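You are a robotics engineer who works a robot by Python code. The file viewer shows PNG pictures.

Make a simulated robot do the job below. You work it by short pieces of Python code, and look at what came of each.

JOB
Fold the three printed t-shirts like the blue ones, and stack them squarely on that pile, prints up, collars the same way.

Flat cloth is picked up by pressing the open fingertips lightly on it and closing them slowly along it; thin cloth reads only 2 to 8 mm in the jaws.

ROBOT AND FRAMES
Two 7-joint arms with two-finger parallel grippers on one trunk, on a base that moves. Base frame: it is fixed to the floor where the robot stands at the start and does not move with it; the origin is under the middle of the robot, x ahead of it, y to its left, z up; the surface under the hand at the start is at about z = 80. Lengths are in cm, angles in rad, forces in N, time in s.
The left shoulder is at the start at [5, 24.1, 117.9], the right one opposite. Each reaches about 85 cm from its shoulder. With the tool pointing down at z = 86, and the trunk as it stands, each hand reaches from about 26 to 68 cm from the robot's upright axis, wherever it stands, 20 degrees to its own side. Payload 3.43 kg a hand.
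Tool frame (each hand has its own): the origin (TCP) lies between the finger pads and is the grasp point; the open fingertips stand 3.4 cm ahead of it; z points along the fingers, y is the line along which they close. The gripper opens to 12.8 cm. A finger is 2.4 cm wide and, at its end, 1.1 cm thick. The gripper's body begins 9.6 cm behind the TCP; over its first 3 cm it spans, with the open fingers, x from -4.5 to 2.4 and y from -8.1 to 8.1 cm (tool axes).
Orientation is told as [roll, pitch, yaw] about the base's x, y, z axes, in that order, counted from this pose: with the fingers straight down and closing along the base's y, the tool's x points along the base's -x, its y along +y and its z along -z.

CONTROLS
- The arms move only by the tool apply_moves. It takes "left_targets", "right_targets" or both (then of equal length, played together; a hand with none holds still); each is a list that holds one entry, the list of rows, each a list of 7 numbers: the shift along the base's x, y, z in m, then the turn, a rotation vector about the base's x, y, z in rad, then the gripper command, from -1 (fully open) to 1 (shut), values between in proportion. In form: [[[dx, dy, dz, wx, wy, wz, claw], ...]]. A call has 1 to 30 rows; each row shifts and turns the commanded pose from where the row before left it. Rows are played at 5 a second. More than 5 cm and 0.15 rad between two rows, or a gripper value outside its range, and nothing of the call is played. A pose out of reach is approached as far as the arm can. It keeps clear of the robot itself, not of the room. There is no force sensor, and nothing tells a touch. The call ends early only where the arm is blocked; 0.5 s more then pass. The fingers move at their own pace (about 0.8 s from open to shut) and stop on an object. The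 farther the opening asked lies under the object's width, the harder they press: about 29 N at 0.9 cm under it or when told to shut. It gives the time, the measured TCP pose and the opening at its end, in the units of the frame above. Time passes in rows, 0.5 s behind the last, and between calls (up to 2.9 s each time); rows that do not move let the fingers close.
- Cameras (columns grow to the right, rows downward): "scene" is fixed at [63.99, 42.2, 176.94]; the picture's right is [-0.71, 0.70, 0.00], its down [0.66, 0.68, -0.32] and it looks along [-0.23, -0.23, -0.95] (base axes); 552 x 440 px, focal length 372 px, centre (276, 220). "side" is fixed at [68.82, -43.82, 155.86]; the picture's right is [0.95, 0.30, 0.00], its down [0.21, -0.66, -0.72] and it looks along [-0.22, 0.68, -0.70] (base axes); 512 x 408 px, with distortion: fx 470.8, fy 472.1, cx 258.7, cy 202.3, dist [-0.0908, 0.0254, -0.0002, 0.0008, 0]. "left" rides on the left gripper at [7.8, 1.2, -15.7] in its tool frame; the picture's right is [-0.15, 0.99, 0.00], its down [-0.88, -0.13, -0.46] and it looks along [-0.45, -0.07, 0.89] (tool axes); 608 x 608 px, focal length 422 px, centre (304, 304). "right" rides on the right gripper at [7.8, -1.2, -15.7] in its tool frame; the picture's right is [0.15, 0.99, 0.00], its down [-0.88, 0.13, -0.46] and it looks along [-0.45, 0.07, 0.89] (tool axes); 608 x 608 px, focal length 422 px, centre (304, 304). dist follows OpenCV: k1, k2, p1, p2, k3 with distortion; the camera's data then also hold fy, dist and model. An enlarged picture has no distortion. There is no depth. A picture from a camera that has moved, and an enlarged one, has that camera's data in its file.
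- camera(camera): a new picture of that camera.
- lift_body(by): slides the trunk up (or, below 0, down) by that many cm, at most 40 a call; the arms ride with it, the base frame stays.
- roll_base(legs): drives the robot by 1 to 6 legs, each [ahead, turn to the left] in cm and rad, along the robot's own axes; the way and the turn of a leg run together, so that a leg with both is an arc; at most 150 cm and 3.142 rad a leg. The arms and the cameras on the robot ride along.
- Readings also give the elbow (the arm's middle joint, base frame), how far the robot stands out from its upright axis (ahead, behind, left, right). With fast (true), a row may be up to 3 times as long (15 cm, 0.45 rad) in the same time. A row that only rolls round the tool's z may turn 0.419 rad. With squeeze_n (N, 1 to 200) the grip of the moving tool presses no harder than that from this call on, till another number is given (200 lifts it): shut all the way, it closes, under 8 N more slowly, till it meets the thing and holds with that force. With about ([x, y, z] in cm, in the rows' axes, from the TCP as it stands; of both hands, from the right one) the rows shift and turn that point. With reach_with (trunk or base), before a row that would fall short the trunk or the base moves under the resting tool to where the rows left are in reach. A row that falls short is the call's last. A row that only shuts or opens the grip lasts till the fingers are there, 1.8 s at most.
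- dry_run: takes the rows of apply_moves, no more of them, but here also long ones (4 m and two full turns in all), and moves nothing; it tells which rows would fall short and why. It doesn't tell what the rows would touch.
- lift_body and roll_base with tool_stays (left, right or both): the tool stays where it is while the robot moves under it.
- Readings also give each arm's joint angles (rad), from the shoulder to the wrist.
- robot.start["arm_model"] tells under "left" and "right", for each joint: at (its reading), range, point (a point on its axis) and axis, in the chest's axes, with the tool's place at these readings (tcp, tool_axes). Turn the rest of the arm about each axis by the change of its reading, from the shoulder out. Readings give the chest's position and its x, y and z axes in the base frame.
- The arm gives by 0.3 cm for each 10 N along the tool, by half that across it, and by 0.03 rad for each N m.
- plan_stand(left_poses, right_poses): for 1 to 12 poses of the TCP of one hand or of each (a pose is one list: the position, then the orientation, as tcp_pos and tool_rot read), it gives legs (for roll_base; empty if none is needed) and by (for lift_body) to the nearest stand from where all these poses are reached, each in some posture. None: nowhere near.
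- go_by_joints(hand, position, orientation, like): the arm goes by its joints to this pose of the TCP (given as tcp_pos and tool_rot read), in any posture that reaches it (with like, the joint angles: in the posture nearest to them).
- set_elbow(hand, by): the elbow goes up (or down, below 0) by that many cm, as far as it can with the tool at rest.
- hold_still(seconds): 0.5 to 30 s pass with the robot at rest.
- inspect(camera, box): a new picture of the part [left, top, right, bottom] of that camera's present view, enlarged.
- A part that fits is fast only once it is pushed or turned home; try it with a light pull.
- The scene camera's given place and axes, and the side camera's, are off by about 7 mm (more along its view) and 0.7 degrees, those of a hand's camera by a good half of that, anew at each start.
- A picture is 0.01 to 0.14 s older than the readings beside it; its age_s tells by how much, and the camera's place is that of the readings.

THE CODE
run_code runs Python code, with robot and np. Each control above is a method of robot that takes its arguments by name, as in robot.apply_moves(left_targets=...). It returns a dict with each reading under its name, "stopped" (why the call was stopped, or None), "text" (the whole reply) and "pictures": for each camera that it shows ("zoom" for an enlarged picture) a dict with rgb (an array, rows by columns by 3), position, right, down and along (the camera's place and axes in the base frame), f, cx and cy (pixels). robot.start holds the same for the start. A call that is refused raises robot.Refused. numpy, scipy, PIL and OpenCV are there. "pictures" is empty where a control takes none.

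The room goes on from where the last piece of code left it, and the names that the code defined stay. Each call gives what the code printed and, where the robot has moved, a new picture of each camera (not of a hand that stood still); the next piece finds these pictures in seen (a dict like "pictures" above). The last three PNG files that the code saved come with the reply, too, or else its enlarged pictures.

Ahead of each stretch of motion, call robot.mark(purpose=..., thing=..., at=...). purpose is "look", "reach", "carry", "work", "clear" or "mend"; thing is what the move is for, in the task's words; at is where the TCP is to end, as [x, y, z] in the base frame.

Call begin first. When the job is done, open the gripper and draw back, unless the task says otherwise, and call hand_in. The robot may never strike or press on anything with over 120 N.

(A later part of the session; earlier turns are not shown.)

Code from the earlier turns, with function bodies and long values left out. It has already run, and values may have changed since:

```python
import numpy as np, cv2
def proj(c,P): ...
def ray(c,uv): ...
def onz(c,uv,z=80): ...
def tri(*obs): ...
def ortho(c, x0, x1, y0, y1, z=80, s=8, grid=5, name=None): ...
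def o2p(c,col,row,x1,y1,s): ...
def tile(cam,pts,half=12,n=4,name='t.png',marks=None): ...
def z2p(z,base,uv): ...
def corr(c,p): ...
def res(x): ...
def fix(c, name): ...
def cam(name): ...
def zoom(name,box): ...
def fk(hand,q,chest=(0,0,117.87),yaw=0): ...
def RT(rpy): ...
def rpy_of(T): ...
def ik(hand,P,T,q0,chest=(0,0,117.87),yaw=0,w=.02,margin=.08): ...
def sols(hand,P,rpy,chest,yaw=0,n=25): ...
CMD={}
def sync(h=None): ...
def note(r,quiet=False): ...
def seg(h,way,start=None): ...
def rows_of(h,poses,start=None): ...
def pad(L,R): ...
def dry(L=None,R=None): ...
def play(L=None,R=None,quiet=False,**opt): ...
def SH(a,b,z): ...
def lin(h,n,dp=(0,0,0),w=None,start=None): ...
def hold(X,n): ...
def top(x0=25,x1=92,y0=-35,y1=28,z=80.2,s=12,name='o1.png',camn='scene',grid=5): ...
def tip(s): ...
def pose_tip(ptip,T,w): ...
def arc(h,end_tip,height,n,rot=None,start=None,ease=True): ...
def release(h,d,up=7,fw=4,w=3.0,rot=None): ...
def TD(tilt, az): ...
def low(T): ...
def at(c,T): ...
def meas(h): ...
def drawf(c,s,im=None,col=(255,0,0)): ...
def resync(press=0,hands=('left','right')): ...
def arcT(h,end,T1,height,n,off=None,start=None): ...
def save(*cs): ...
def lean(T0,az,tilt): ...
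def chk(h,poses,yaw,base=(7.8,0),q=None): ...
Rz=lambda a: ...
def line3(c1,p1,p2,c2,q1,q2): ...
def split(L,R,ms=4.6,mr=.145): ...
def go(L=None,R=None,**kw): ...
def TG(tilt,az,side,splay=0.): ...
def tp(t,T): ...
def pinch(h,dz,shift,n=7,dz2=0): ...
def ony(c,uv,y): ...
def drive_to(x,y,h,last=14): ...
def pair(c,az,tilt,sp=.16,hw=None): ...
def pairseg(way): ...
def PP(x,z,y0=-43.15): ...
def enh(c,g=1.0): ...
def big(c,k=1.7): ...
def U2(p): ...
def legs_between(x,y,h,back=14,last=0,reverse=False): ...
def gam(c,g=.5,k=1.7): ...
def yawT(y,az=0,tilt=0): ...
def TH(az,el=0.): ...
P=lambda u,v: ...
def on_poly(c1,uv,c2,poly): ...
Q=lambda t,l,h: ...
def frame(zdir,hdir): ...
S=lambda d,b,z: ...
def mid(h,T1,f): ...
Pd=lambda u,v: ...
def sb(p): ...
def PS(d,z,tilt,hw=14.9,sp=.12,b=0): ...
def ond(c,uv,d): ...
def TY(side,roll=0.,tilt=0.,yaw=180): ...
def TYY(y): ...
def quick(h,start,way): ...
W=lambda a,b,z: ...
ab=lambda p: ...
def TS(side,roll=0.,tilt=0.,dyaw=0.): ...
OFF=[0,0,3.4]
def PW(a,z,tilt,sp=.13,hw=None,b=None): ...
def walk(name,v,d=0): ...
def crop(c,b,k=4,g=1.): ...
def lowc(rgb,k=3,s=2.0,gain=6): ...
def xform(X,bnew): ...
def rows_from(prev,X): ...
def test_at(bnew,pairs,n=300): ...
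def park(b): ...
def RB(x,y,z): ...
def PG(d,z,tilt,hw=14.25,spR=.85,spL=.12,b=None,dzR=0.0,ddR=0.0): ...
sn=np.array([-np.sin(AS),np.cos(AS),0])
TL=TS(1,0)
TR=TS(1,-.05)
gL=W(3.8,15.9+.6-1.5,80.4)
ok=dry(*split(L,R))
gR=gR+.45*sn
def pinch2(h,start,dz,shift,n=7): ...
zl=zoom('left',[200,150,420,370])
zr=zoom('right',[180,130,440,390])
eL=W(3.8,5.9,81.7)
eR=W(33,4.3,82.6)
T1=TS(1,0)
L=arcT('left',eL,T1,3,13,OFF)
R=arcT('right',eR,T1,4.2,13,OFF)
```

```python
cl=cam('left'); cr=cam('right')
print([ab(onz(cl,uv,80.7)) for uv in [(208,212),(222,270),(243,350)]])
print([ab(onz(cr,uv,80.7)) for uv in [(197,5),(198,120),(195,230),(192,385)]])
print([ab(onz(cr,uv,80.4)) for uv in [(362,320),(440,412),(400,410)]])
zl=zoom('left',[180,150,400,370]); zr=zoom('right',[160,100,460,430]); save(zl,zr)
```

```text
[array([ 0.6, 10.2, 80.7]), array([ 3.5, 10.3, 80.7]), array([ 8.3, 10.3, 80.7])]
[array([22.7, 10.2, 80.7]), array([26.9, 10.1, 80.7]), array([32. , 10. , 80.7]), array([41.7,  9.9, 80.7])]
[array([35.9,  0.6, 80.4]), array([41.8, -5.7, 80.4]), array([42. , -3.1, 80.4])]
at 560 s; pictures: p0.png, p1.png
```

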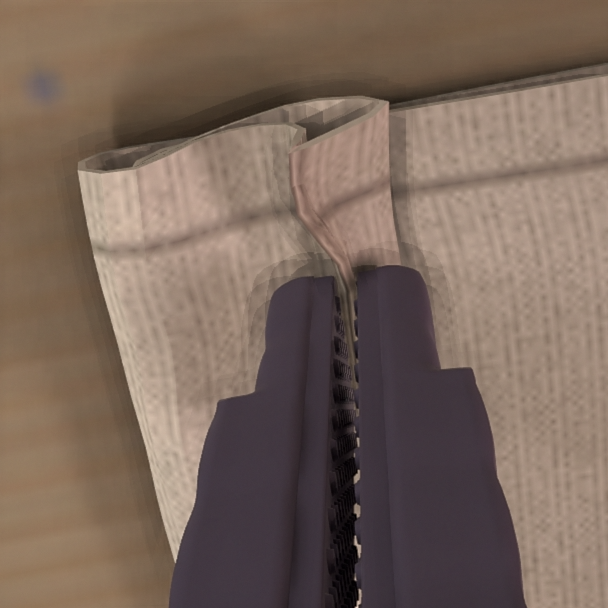

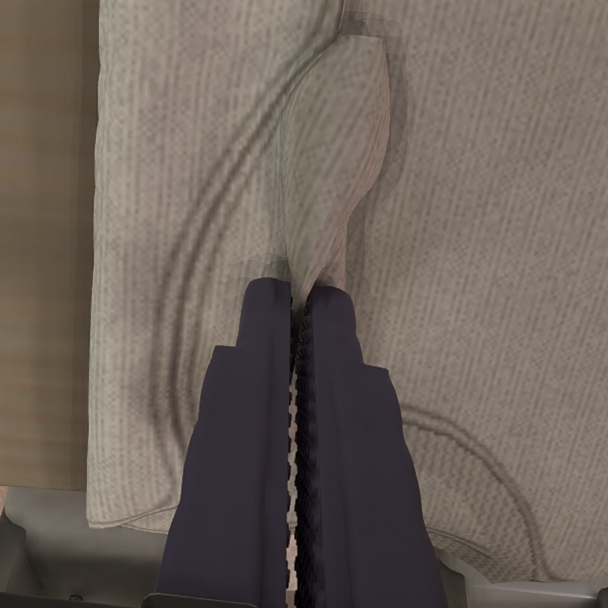

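```python
eL=W(3.8,3.0,81.7); eR=W(33,2.0,82.6)
L=arcT('left',eL,T1,.9,6,OFF); R=arcT('right',eR,T1,.9,6,OFF)
r=go(L,R)
cl=cam('left'); cr=cam('right')
def edges(c,rows,z=80.7,lo=0,hi=300):
    pass
top(15,80,-40,30,80.6,12,'o2.png',camn='side')
save(cl,cr)
```

```text
left n 6 max step 0.64 0.0
right n 6 max step 0.52 0.0
every row is in reach
t 561.5 stop None base [7.41, -4.9, 0.026] chest [7.61, -4.76, 117.65]
  left [62.8, -0.51, 85.06] [-0.001, -0.002, -3.126] open 0.23 | cmd [62.95 -0.37 85.1 ] q [ 1.52  0.08 -1.82  1.    1.67 -1.33 -2.25]
  right [34.02, -1.91, 85.92] [0.004, -0.001, -3.127] open 0.32 | cmd [33.77 -1.88 86.  ] q [ 1.36  0.14 -1.69  2.05  1.32 -1.54 -1.2 ]
at 562 s; pictures: scene, right, left, side, o2.png, p0.png, p1.png
```

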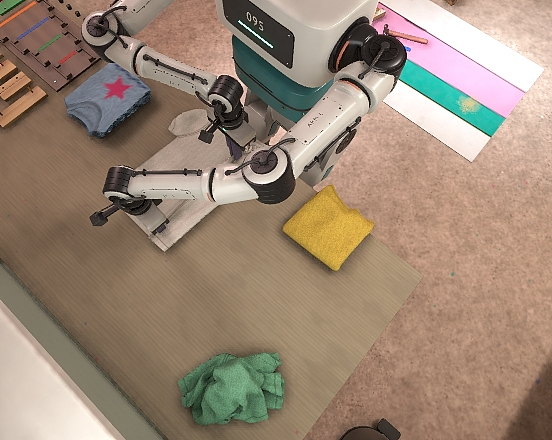

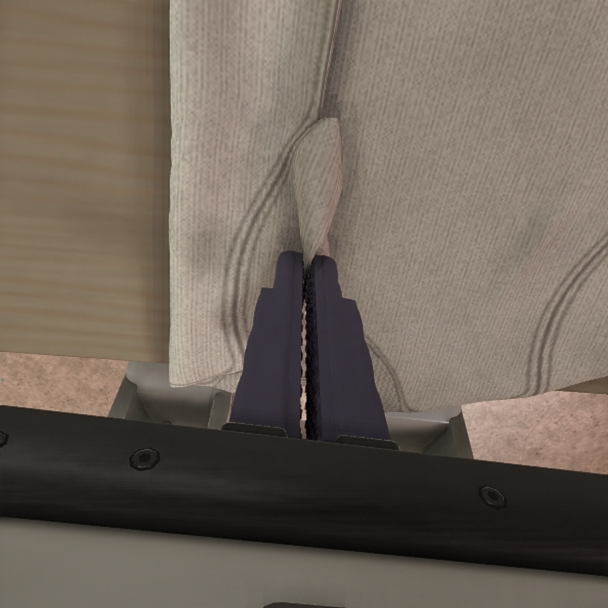

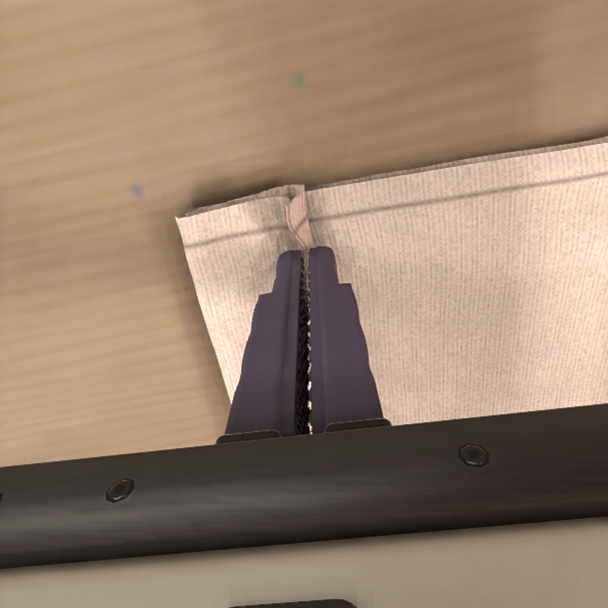

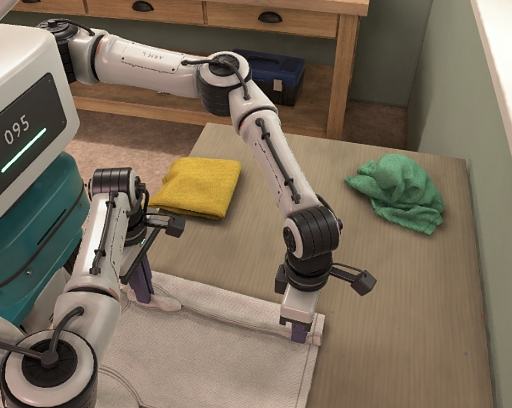

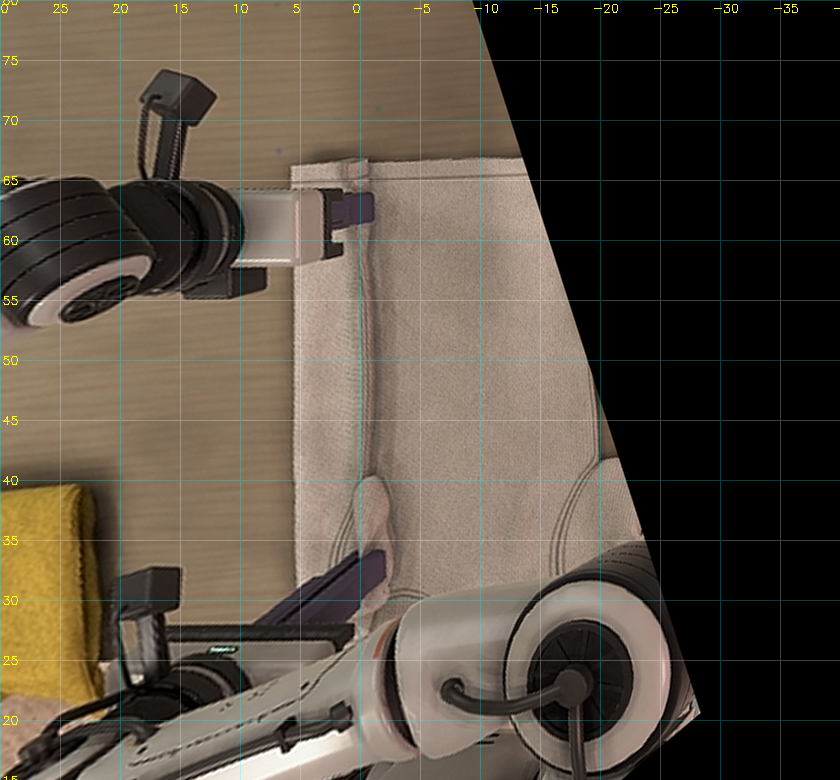

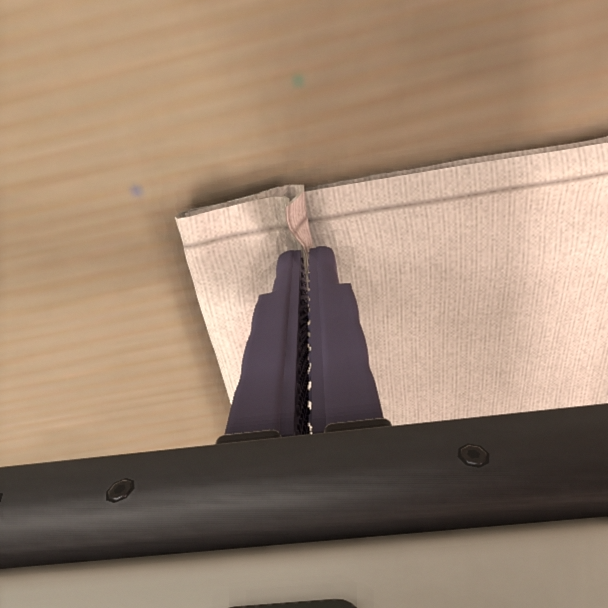

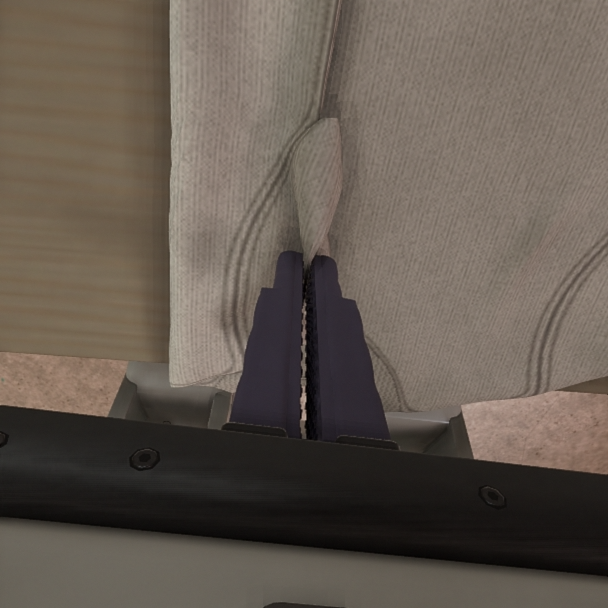

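```python
print([ab(onz(cl,uv,80.7)) for uv in [(176,218),(200,305),(228,405)]])
print([ab(onz(cr,uv,80.7)) for uv in [(169,5),(170,120),(169,230),(168,385)]])
robot.mark(purpose='clear',thing='grey t-shirt, left flap',at=[float(v) for v in tp(W(3.8,-3,86),T1)])
L=seg('left',[(3,tp(W(3.8,2.8,81.7),T1),T1,2.8),(3,tp(W(3.8,0.2,81.5),T1),T1,3.0),(3,tp(W(3.8,-2.8,81.6),T1),T1,3.0),(3,tp(W(5,-4.5,88),T1),T1,3.4)])
R=seg('right',[(3,tp(W(33,1.8,82.6),T1),T1,3.0),(3,tp(W(33,-1.2,82.3),T1),T1,3.0),(3,tp(W(33,-4.8,82.3),T1),T1,3.0),(3,tp(W(31.5,-9,89),T1),T1,3.0)])
r=go(L,R)
top(15,80,-40,30,80.6,12,'o2.png',camn='side')
```

```text
[array([ 0.6,  8.7, 80.7]), array([ 5.2,  8.8, 80.7]), array([12. ,  8.9, 80.7])]
[array([22.7,  9. , 80.7]), array([27. ,  9. , 80.7]), array([32.1,  9. , 80.7]), array([41.8,  9. , 80.7])]
left n 12 max step 3.14 0.0
right n 12 max step 3.62 0.0
every row is in reach
t 565.6 stop None base [7.41, -4.9, 0.026] chest [7.61, -4.79, 118.25]
  left [61.69, -7.71, 91.18] [-0.001, -0.005, -3.128] open 3.41 | cmd [61.88 -7.89 91.4 ] q [ 1.59 -0.11 -1.76  0.86  1.72 -1.44 -2.19]
  right [35.56, -12.9, 92.21] [0.004, -0.001, -3.127] open 3.0 | cmd [ 35.46 -12.85  92.4 ] q [ 1.5   0.54 -1.6   2.34  1.48 -1.57 -1.34]
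at 566 s; pictures: scene, right, left, side, o2.png
```

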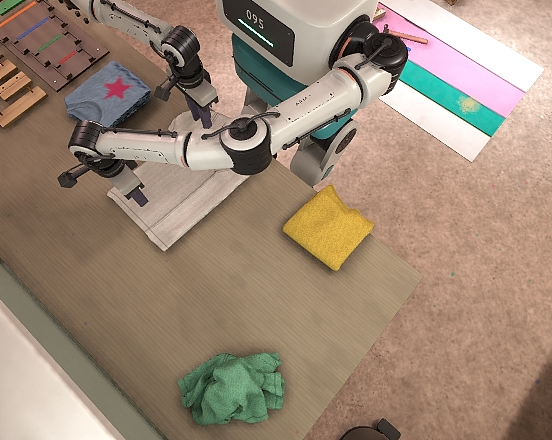

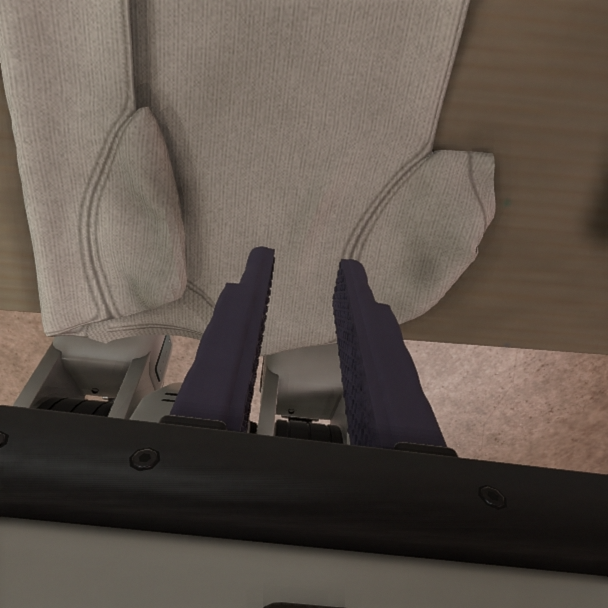

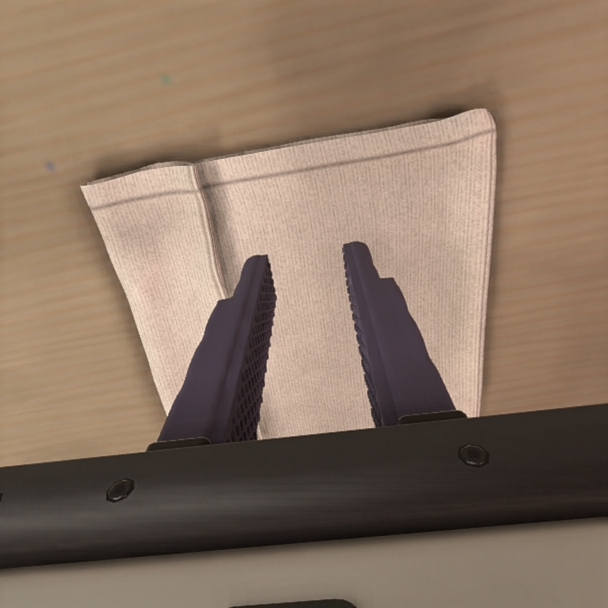

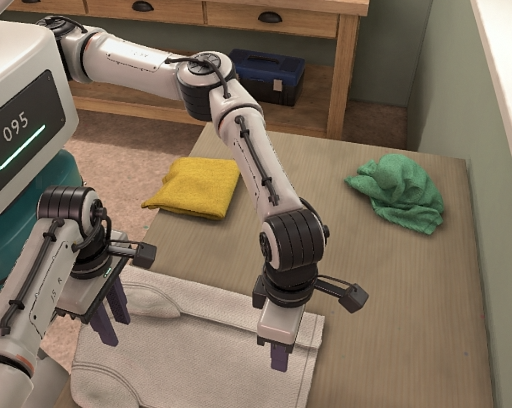

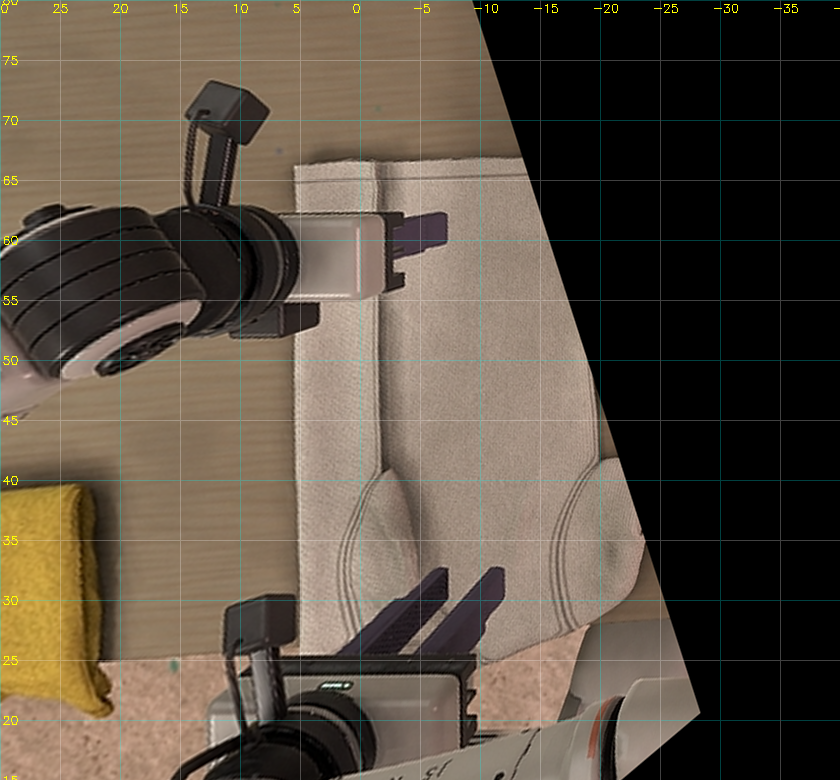

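```python
cl=cam('left'); cr=cam('right')
print('left fold',[ab(onz(cl,uv,80.7)) for uv in [(81,187),(125,295),(165,410)]],[ab(onz(cr,uv,80.7)) for uv in [(2,60),(22,190),(43,332)]])
print('right seam',[ab(onz(cl,uv,80.3)) for uv in [(492,112),(496,160),(492,240),(481,410)]],[ab(onz(cr,uv,80.3)) for uv in [(469,3),(432,150)]])
print('sleeve',[ab(onz(cr,uv,80.8)) for uv in [(494,154),(495,210),(478,250),(452,285),(425,315)]])
zr=zoom('right',[330,120,530,340]); save(gam(zr,.8,1.3))
```

```text
left fold [array([ 0.7,  8.7, 80.7]), array([ 8. ,  8.5, 80.7]), array([18.1,  8.9, 80.7])] [array([24.5,  8.8, 80.7]), array([31.6,  8.8, 80.7]), array([42. ,  8.8, 80.7])]
right seam [array([  0.2, -15.5,  80.3]), array([  2.8, -15.9,  80.3]), array([  7.8, -15.9,  80.3]), array([ 22.1, -15.8,  80.3])] [array([ 18.1, -15.8,  80.3]), array([ 25.6, -16. ,  80.3])]
sleeve [array([ 25.2, -19.6,  80.8]), array([ 28.4, -20.8,  80.8]), array([ 31.2, -20.7,  80.8]), array([ 33.9, -19.7,  80.8]), array([ 36.5, -18.5,  80.8])]
at 566 s; pictures: p0.png
```

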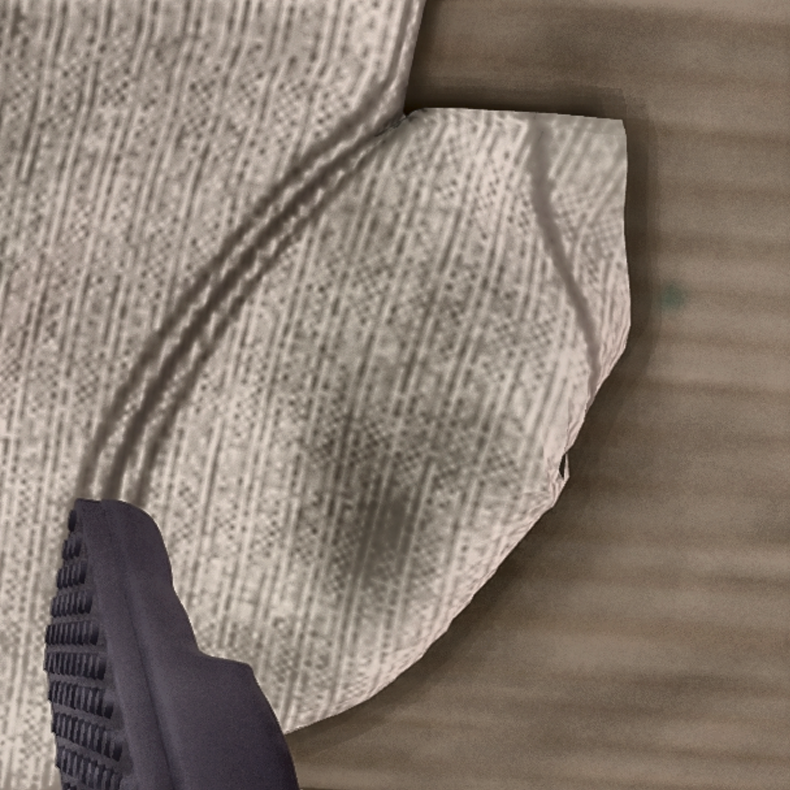

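```python
resync()
TR=TS(-1,0); TL=TS(-1,-.08)
gR=W(3.8,-15.0,80.4); gL=W(33,-19.0,80.7)
robot.mark(purpose='reach',thing='grey t-shirt, right side',at=[float(v) for v in tp(gR,TR)])
R=seg('right',[(5,tp(W(27,-20,91),TR),TR,3.0),(6,tp(W(11,-21,90),TR),TR,3.0),(5,tp(gR+[0,0,4.5],TR),TR,3.0),(3,tp(gR+[0,0,3],TR),TR,3.0)])
L=seg('left',[(5,tp(W(11,5,91),TR),TR,3.9),(6,tp(W(28,2,91),TR),TR,3.9),(5,tp(W(33,-13,88),TL),TL,3.9),(3,tp(gL+[0,0,4],TL),TL,3.9)])
print([round(float(np.linalg.norm(a['p']-b['p'])),0) for a,b in zip(L,R)])
ok=dry(*split(L,R))
if ok:
    r=go(L,R)
    zr=zoom('right',[200,150,420,370]); zl=zoom('left',[180,130,440,390])
    save(drawf(zl,dict(p=tp(gL,TL),T=TL,w=3.9)),drawf(zr,dict(p=tp(gR,TR),T=TR,w=3.0)))
```

```text
[27.0, 29.0, 30.0, 30.0, 30.0, 28.0, 26.0, 25.0, 25.0, 27.0, 29.0, 29.0, 29.0, 29.0, 29.0, 29.0, 29.0, 29.0, 29.0]
left n 19 max step 3.81 0.016
right n 19 max step 3.2 0.001
left hand would fall short: row 19 (row 19: the arm would meet the robot's body; short by 1.7 cm and 0.0 rad; no clear posture reaches the last pose from here; it does with the tool turned by [-0.367, -0.367, 0.035] rad about the base axes; with reach_with the robot looks for a place from which the rows are in reach)
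at 566 s; pictures: scene, side
```

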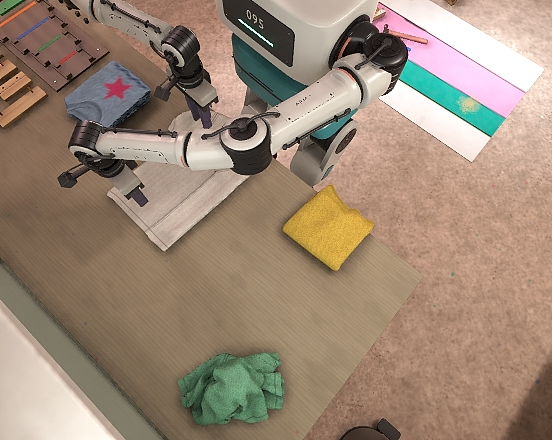

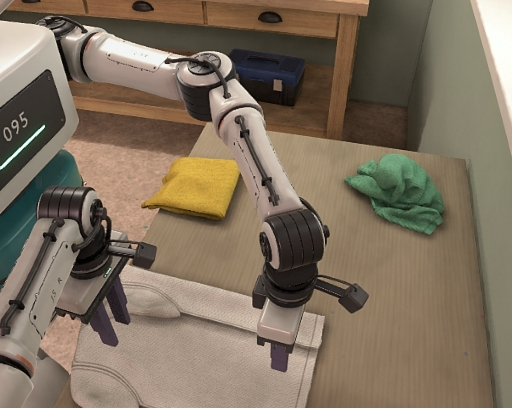

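```python
def plan2(roll,tilt,a,b=-19.15):
    TL=TS(-1,roll,tilt); gL=W(a,b,80.7+1.95*abs(roll)-.1)
    R=seg('right',[(5,tp(W(27,-20,91),TR),TR,3.0),(6,tp(W(11,-21,90),TR),TR,3.0),(5,tp(gR+[0,0,4.5],TR),TR,3.0),(3,tp(gR+[0,0,3],TR),TR,3.0)])
    L=seg('left',[(5,tp(W(11,5,91),TR),TR,3.9),(6,tp(W(28,2,91),TR),TR,3.9),(5,tp(W(a,-13,88),TL),TL,3.9),(3,tp(gL+[0,0,4],TL),TL,3.9)])
    L2=seg('left',[(3,tp(gL+[0,0,-.4],TL),TL,3.9)],start=L[-1])
    return L,R,L2,TL,gL
print(TS(-1,0,.1).round(2))
for roll,tilt,a in [(-.15,0,32.5),(-.1,-.12,32.5),(-.1,.12,32.5),(-.2,0,32.5),(-.15,-.15,32.5)]:
    L,R,L2,TL,gL=plan2(roll,tilt,a); print(roll,tilt,a); dry(*split(L+L2,R))
```

```text
[[ 0.99  0.02  0.1 ]
 [ 0.02 -1.    0.  ]
 [ 0.1  -0.   -1.  ]]
-0.15 0 32.5
left n 22 max step 3.71 0.03
right n 22 max step 3.2 0.001
every row is in reach
-0.1 -0.12 32.5
left n 22 max step 3.73 0.031
right n 22 max step 3.2 0.001
every row is in reach
-0.1 0.12 32.5
left n 22 max step 3.78 0.031
right n 22 max step 3.2 0.001
left hand would fall short: row 18, 19 (row 18: the arm would meet the robot's body; short by 0.6 cm and 0.0 rad; no clear posture reaches the last pose from here; with reach_with the robot looks for a place from which the rows are in reach)
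-0.2 0 32.5
left n 22 max step 3.67 0.04
right n 22 max step 3.2 0.001
every row is in reach
-0.15 -0.15 32.5
left n 22 max step 3.68 0.042
right n 22 max step 3.2 0.001
every row is in reach
at 566 s; pictures: scene, side
```

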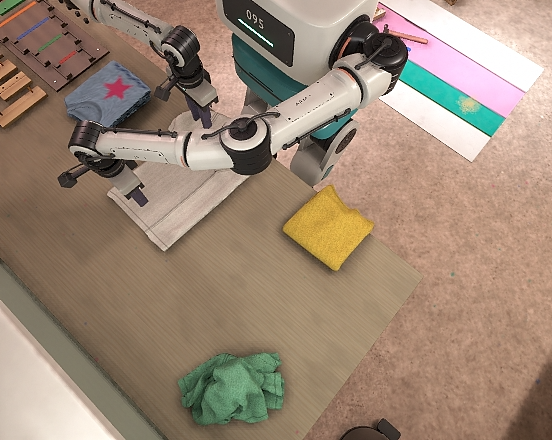

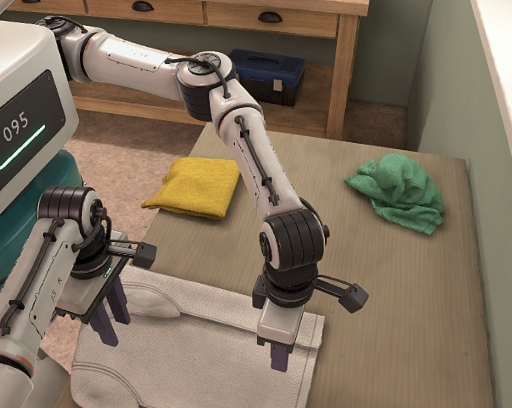

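```python
L,R,L2,TL,gL=plan2(-.11,-.12,32.5)
r=go(L,R)
zr=zoom('right',[200,150,420,370]); zl=zoom('left',[180,130,440,390])
save(drawf(zl,dict(p=tp(gL,TL),T=TL,w=3.9)),drawf(zr,dict(p=tp(gR,TR),T=TR,w=3.0)))
```

```text
left n 19 max step 3.72 0.033
right n 19 max step 3.2 0.001
every row is in reach
t 569.9 stop None base [7.41, -4.9, 0.026] chest [7.53, -4.82, 117.74]
  left [35.08, -22.79, 88.3] [0.11, -0.116, -3.126] open 3.93 | cmd [ 35.04 -22.63  88.17] q [ 1.58 -0.31 -1.78  1.48  1.7  -1.24 -1.4 ]
  right [63.34, -18.29, 86.86] [-0.003, -0.003, -3.128] open 3.0 | cmd [ 63.26 -18.36  86.8 ] q [ 1.44  0.44 -1.6   1.26  1.49 -1.46 -2.31]
at 570 s; pictures: scene, right, left, side, p0.png, p1.png
```

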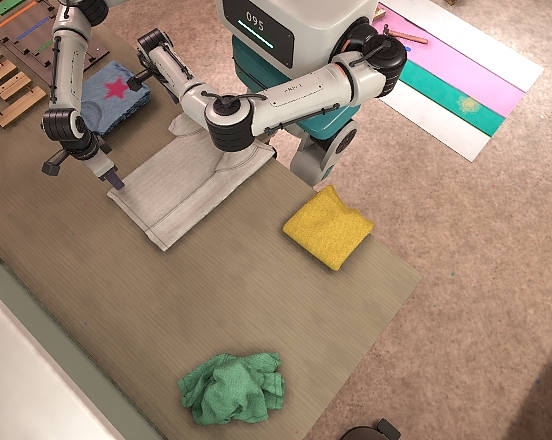

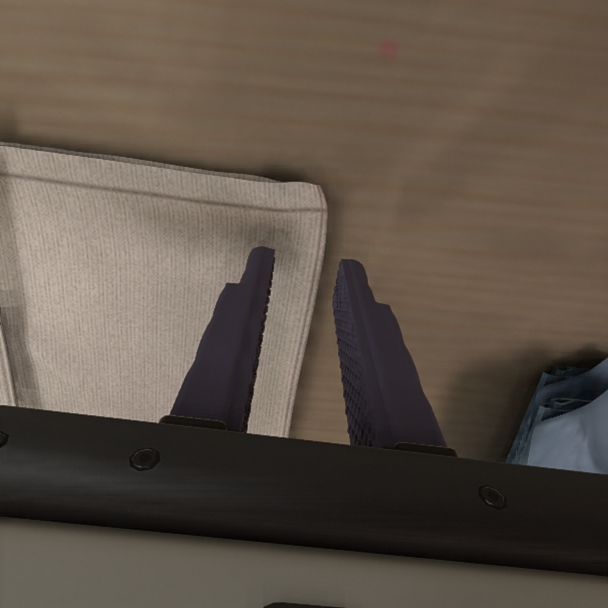

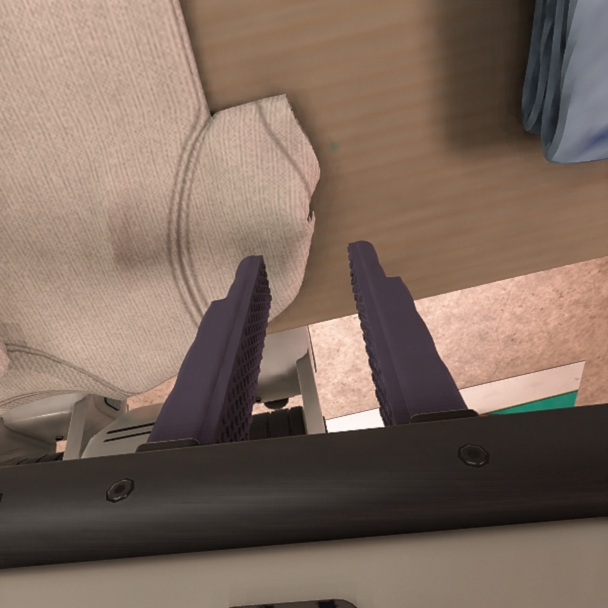

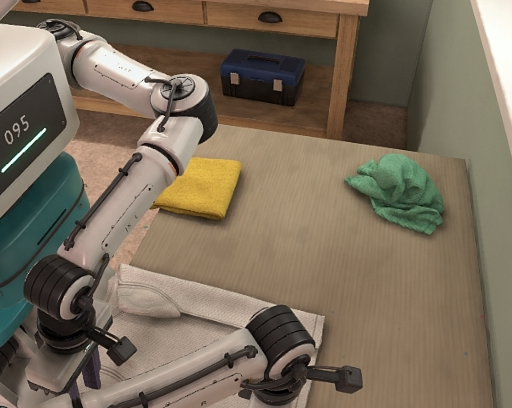

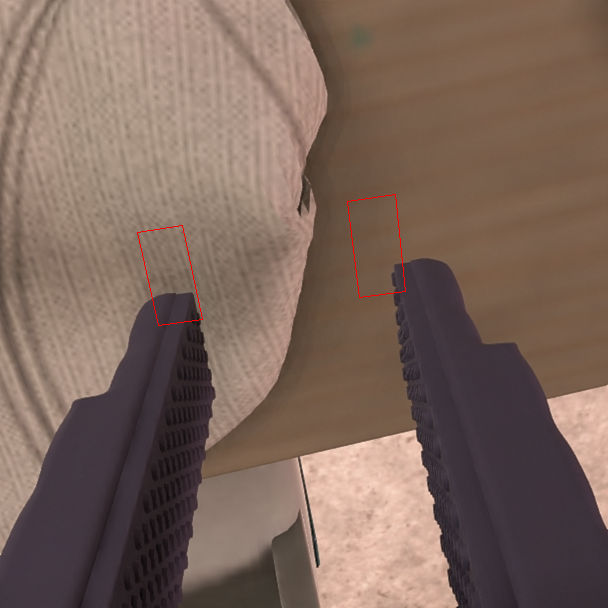

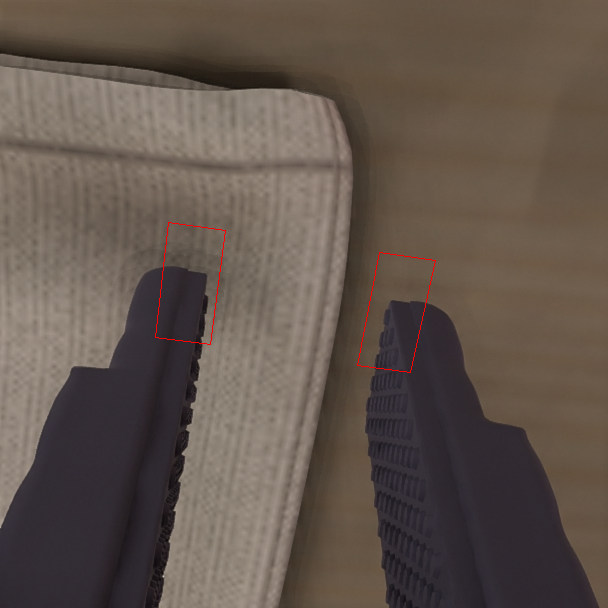

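```python
gL=gL+.45*sn+np.array([0,0,.05])
L=seg('left',[(4,tp(gL,TL),TL,3.9)]); R=seg('right',[(4,tp(gR,TR),TR,3.0)])
L+=pinch2('left',L[-1],-.3,1.6*sn+np.array([0,0,-.15])); R+=pinch2('right',R[-1],-.3,1.3*sn)
r=go(L,R)
print(ab(tip(meas('left'))),ab(tip(meas('right'))))
zr=zoom('right',[200,150,420,370]); zl=zoom('left',[180,130,440,390]); save(zl,zr)
```

```text
left n 24 max step 1.63 0.0
right n 24 max step 1.31 0.0
every row is in reach
t 574.7 stop None base [7.41, -4.9, 0.026] chest [7.44, -4.97, 117.86]
  left [35.15, -20.76, 83.83] [0.112, -0.111, -3.126] open 0.39 | cmd [ 35.   -20.58  83.77] q [ 1.51 -0.26 -1.86  1.53  1.62 -1.16 -1.38]
  right [63.29, -16.86, 83.64] [-0.005, -0.005, -3.123] open 0.3 | cmd [ 63.24 -17.06  83.5 ] q [ 1.4   0.39 -1.62  1.2   1.47 -1.4  -2.31]
[ 32.3 -17.3  80.5] [  3.8 -13.5  80.2]
at 575 s; pictures: scene, right, left, side, p0.png, p1.png
```

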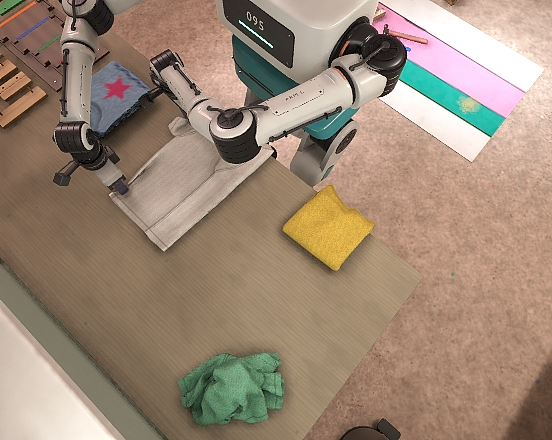

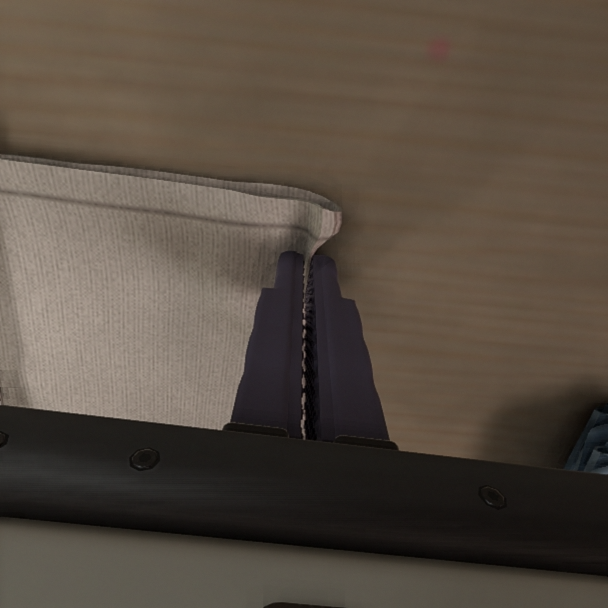

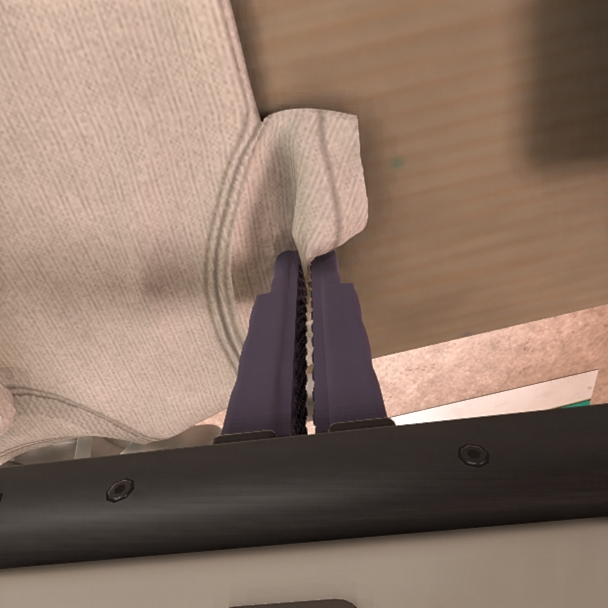

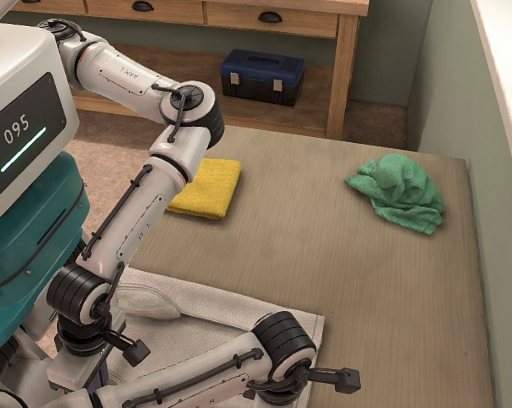

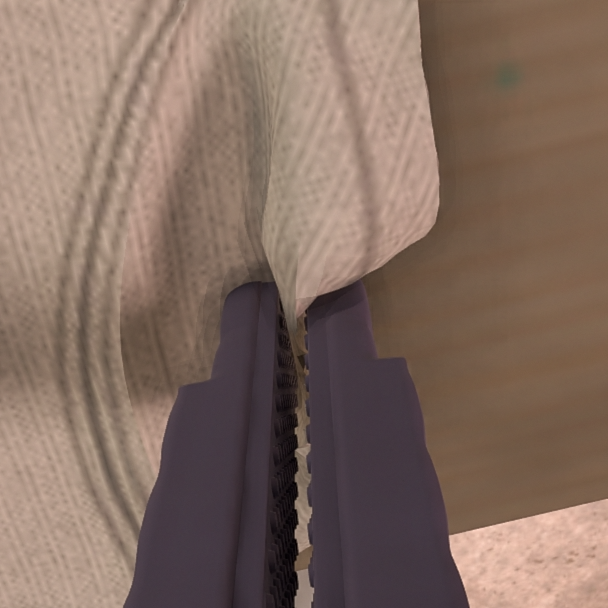

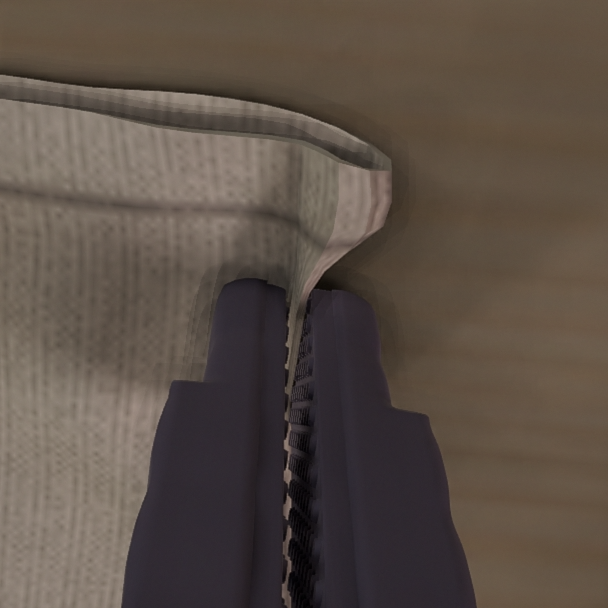

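```python
resync(); CMD['left']['w']=0; CMD['right']['w']=0
eR=W(3.8,-3.3,81.7); eL=W(32.4,0.3,83.2)
T1=TS(-1,0)
robot.mark(purpose='work',thing='grey t-shirt, fold the right side in',at=[float(v) for v in tp(eR,T1)])
L=arcT('left',eL,T1,5.5,14,OFF); R=arcT('right',eR,T1,3.2,14,OFF)
r=go(L,R)
cl=cam('left'); cr=cam('right')
top(15,80,-40,30,80.6,12,'o1.png')
```

```text
left n 14 max step 1.72 0.011
right n 14 max step 1.01 0.001
every row is in reach
t 578.0 stop None base [7.41, -4.9, 0.026] chest [7.48, -4.81, 117.75]
  left [34.38, -3.54, 86.54] [-0.005, -0.002, -3.123] open 0.39 | cmd [34.4  -3.57 86.6 ] q [ 1.69  0.16 -1.93  2.13  1.49 -1.22 -1.19]
  right [62.97, -6.82, 85.09] [0.001, 0.0, -3.122] open 0.32 | cmd [63.06 -6.67 85.1 ] q [ 1.42  0.12 -1.62  1.02  1.48 -1.44 -2.22]
at 578 s; pictures: scene, right, left, side, o1.png
```

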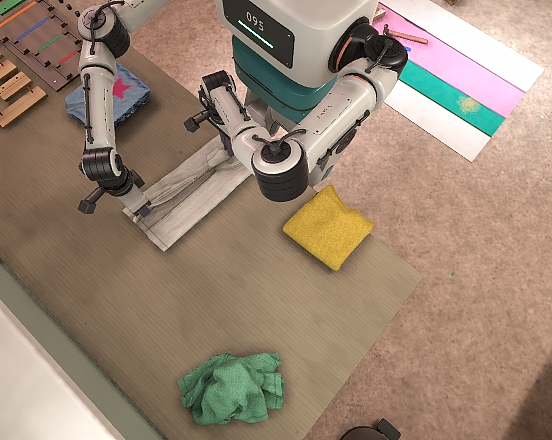

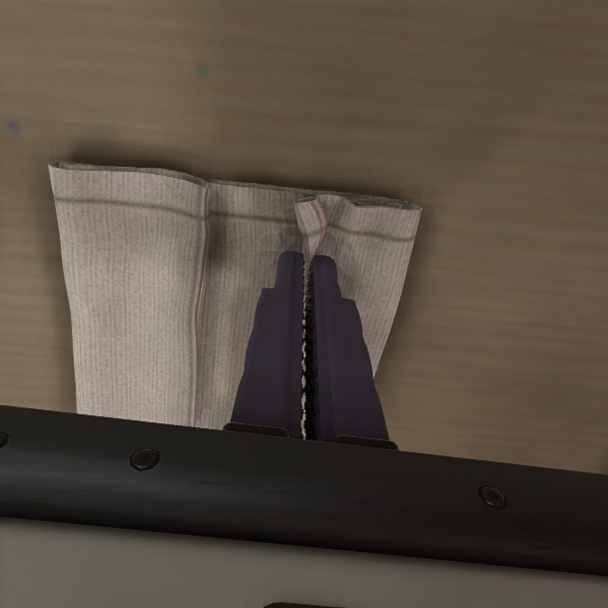

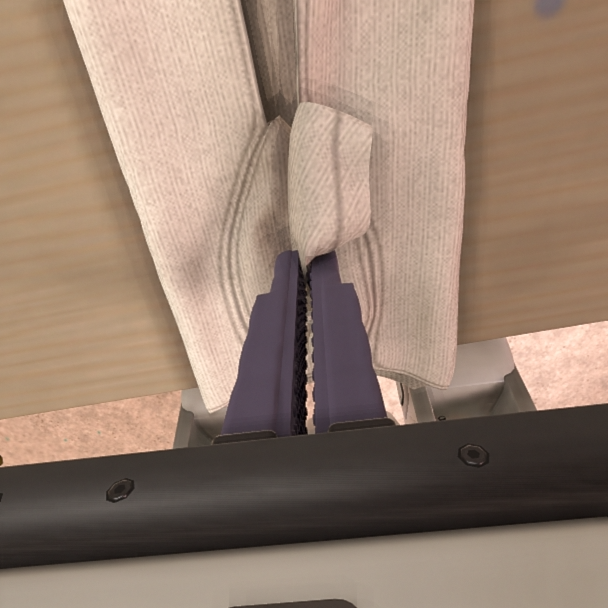

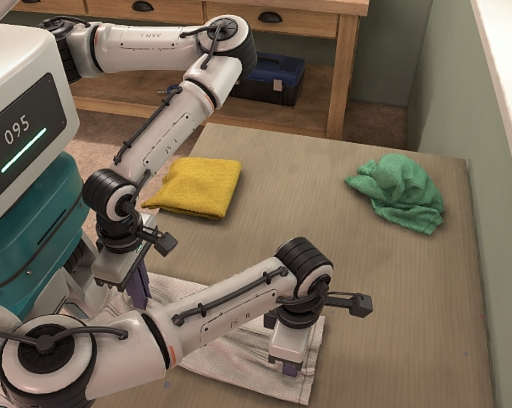

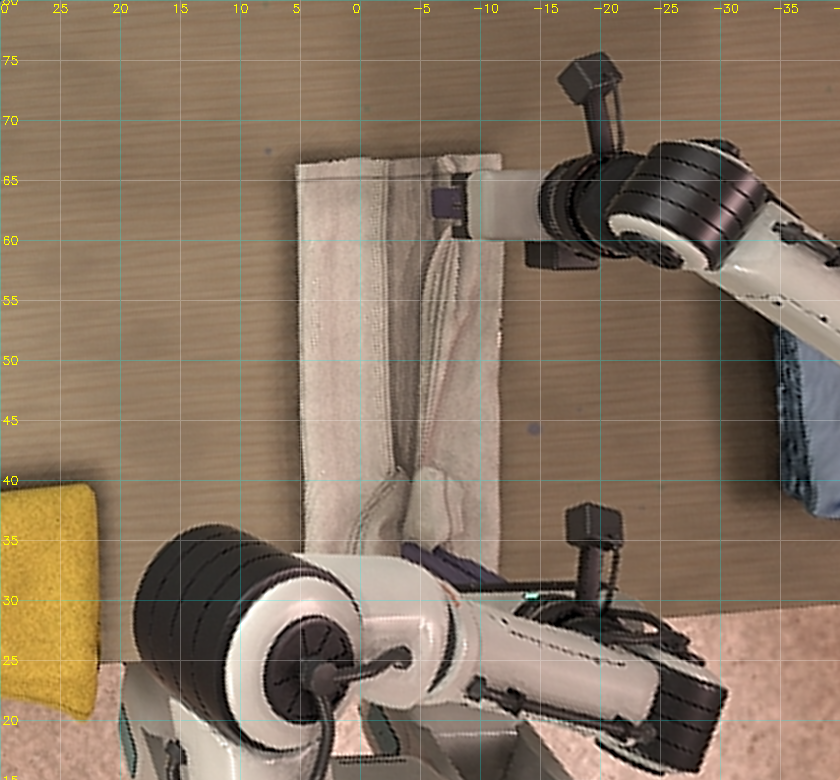

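```python
print('left edge',[ab(onz(cr,uv,80.7)) for uv in [(49,165),(66,290),(76,410)]],[ab(onz(cl,uv,80.7)) for uv in [(64,3),(135,210),(208,410)]])
print('right edge',[ab(onz(cr,uv,80.7)) for uv in [(422,208),(400,295),(378,385)]],[ab(onz(cl,uv,80.7)) for uv in [(473,3),(464,180),(455,380)]])
zl=zoom('left',[180,80,480,420]); save(gam(zl,1,1.4))
```

```text
left edge [array([ 0.6,  8.7, 80.7]), array([ 6.8,  8.6, 80.7]), array([14.9,  8.8, 80.7])] [array([20.1,  8.7, 80.7]), array([28.7,  8.6, 80.7]), array([41.9,  8.2, 80.7])]
right edge [array([-0.1, -8.3, 80.7]), array([ 4.5, -8.5, 80.7]), array([10.3, -8.7, 80.7])] [array([22.5, -7.9, 80.7]), array([29.6, -7.7, 80.7]), array([41.7, -7.5, 80.7])]
at 578 s; pictures: p0.png
```

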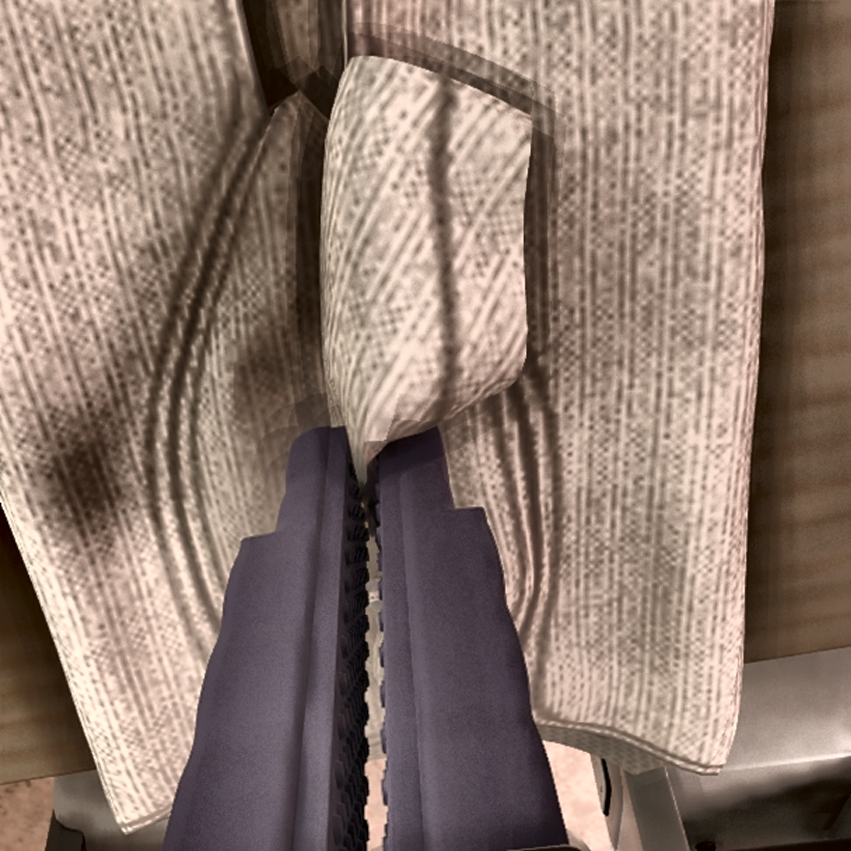

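```python
L=seg('left',[(5,tp(W(32.4,-2.2,82.7),T1),T1,0)]); R=seg('right',[(5,tp(W(3.8,-4.0,81.7),T1),T1,0)])
r=go(L,R)
cl=cam('left'); cr=cam('right')
top(15,80,-40,30,80.6,12,'o1.png')
```

```text
left n 5 max step 0.51 0.0
right n 5 max step 0.14 0.0
every row is in reach
t 579.3 stop None base [7.41, -4.9, 0.026] chest [7.49, -4.82, 117.75]
  left [34.31, -6.15, 86.06] [-0.005, -0.002, -3.123] open 0.39 | cmd [34.44 -6.07 86.1 ] q [ 1.66  0.07 -1.92  2.05  1.5  -1.23 -1.18]
  right [63.04, -7.32, 85.07] [-0.001, 0.0, -3.122] open 0.32 | cmd [63.07 -7.37 85.1 ] q [ 1.42  0.14 -1.62  1.03  1.48 -1.44 -2.22]
at 579 s; pictures: scene, right, left, side, o1.png
```

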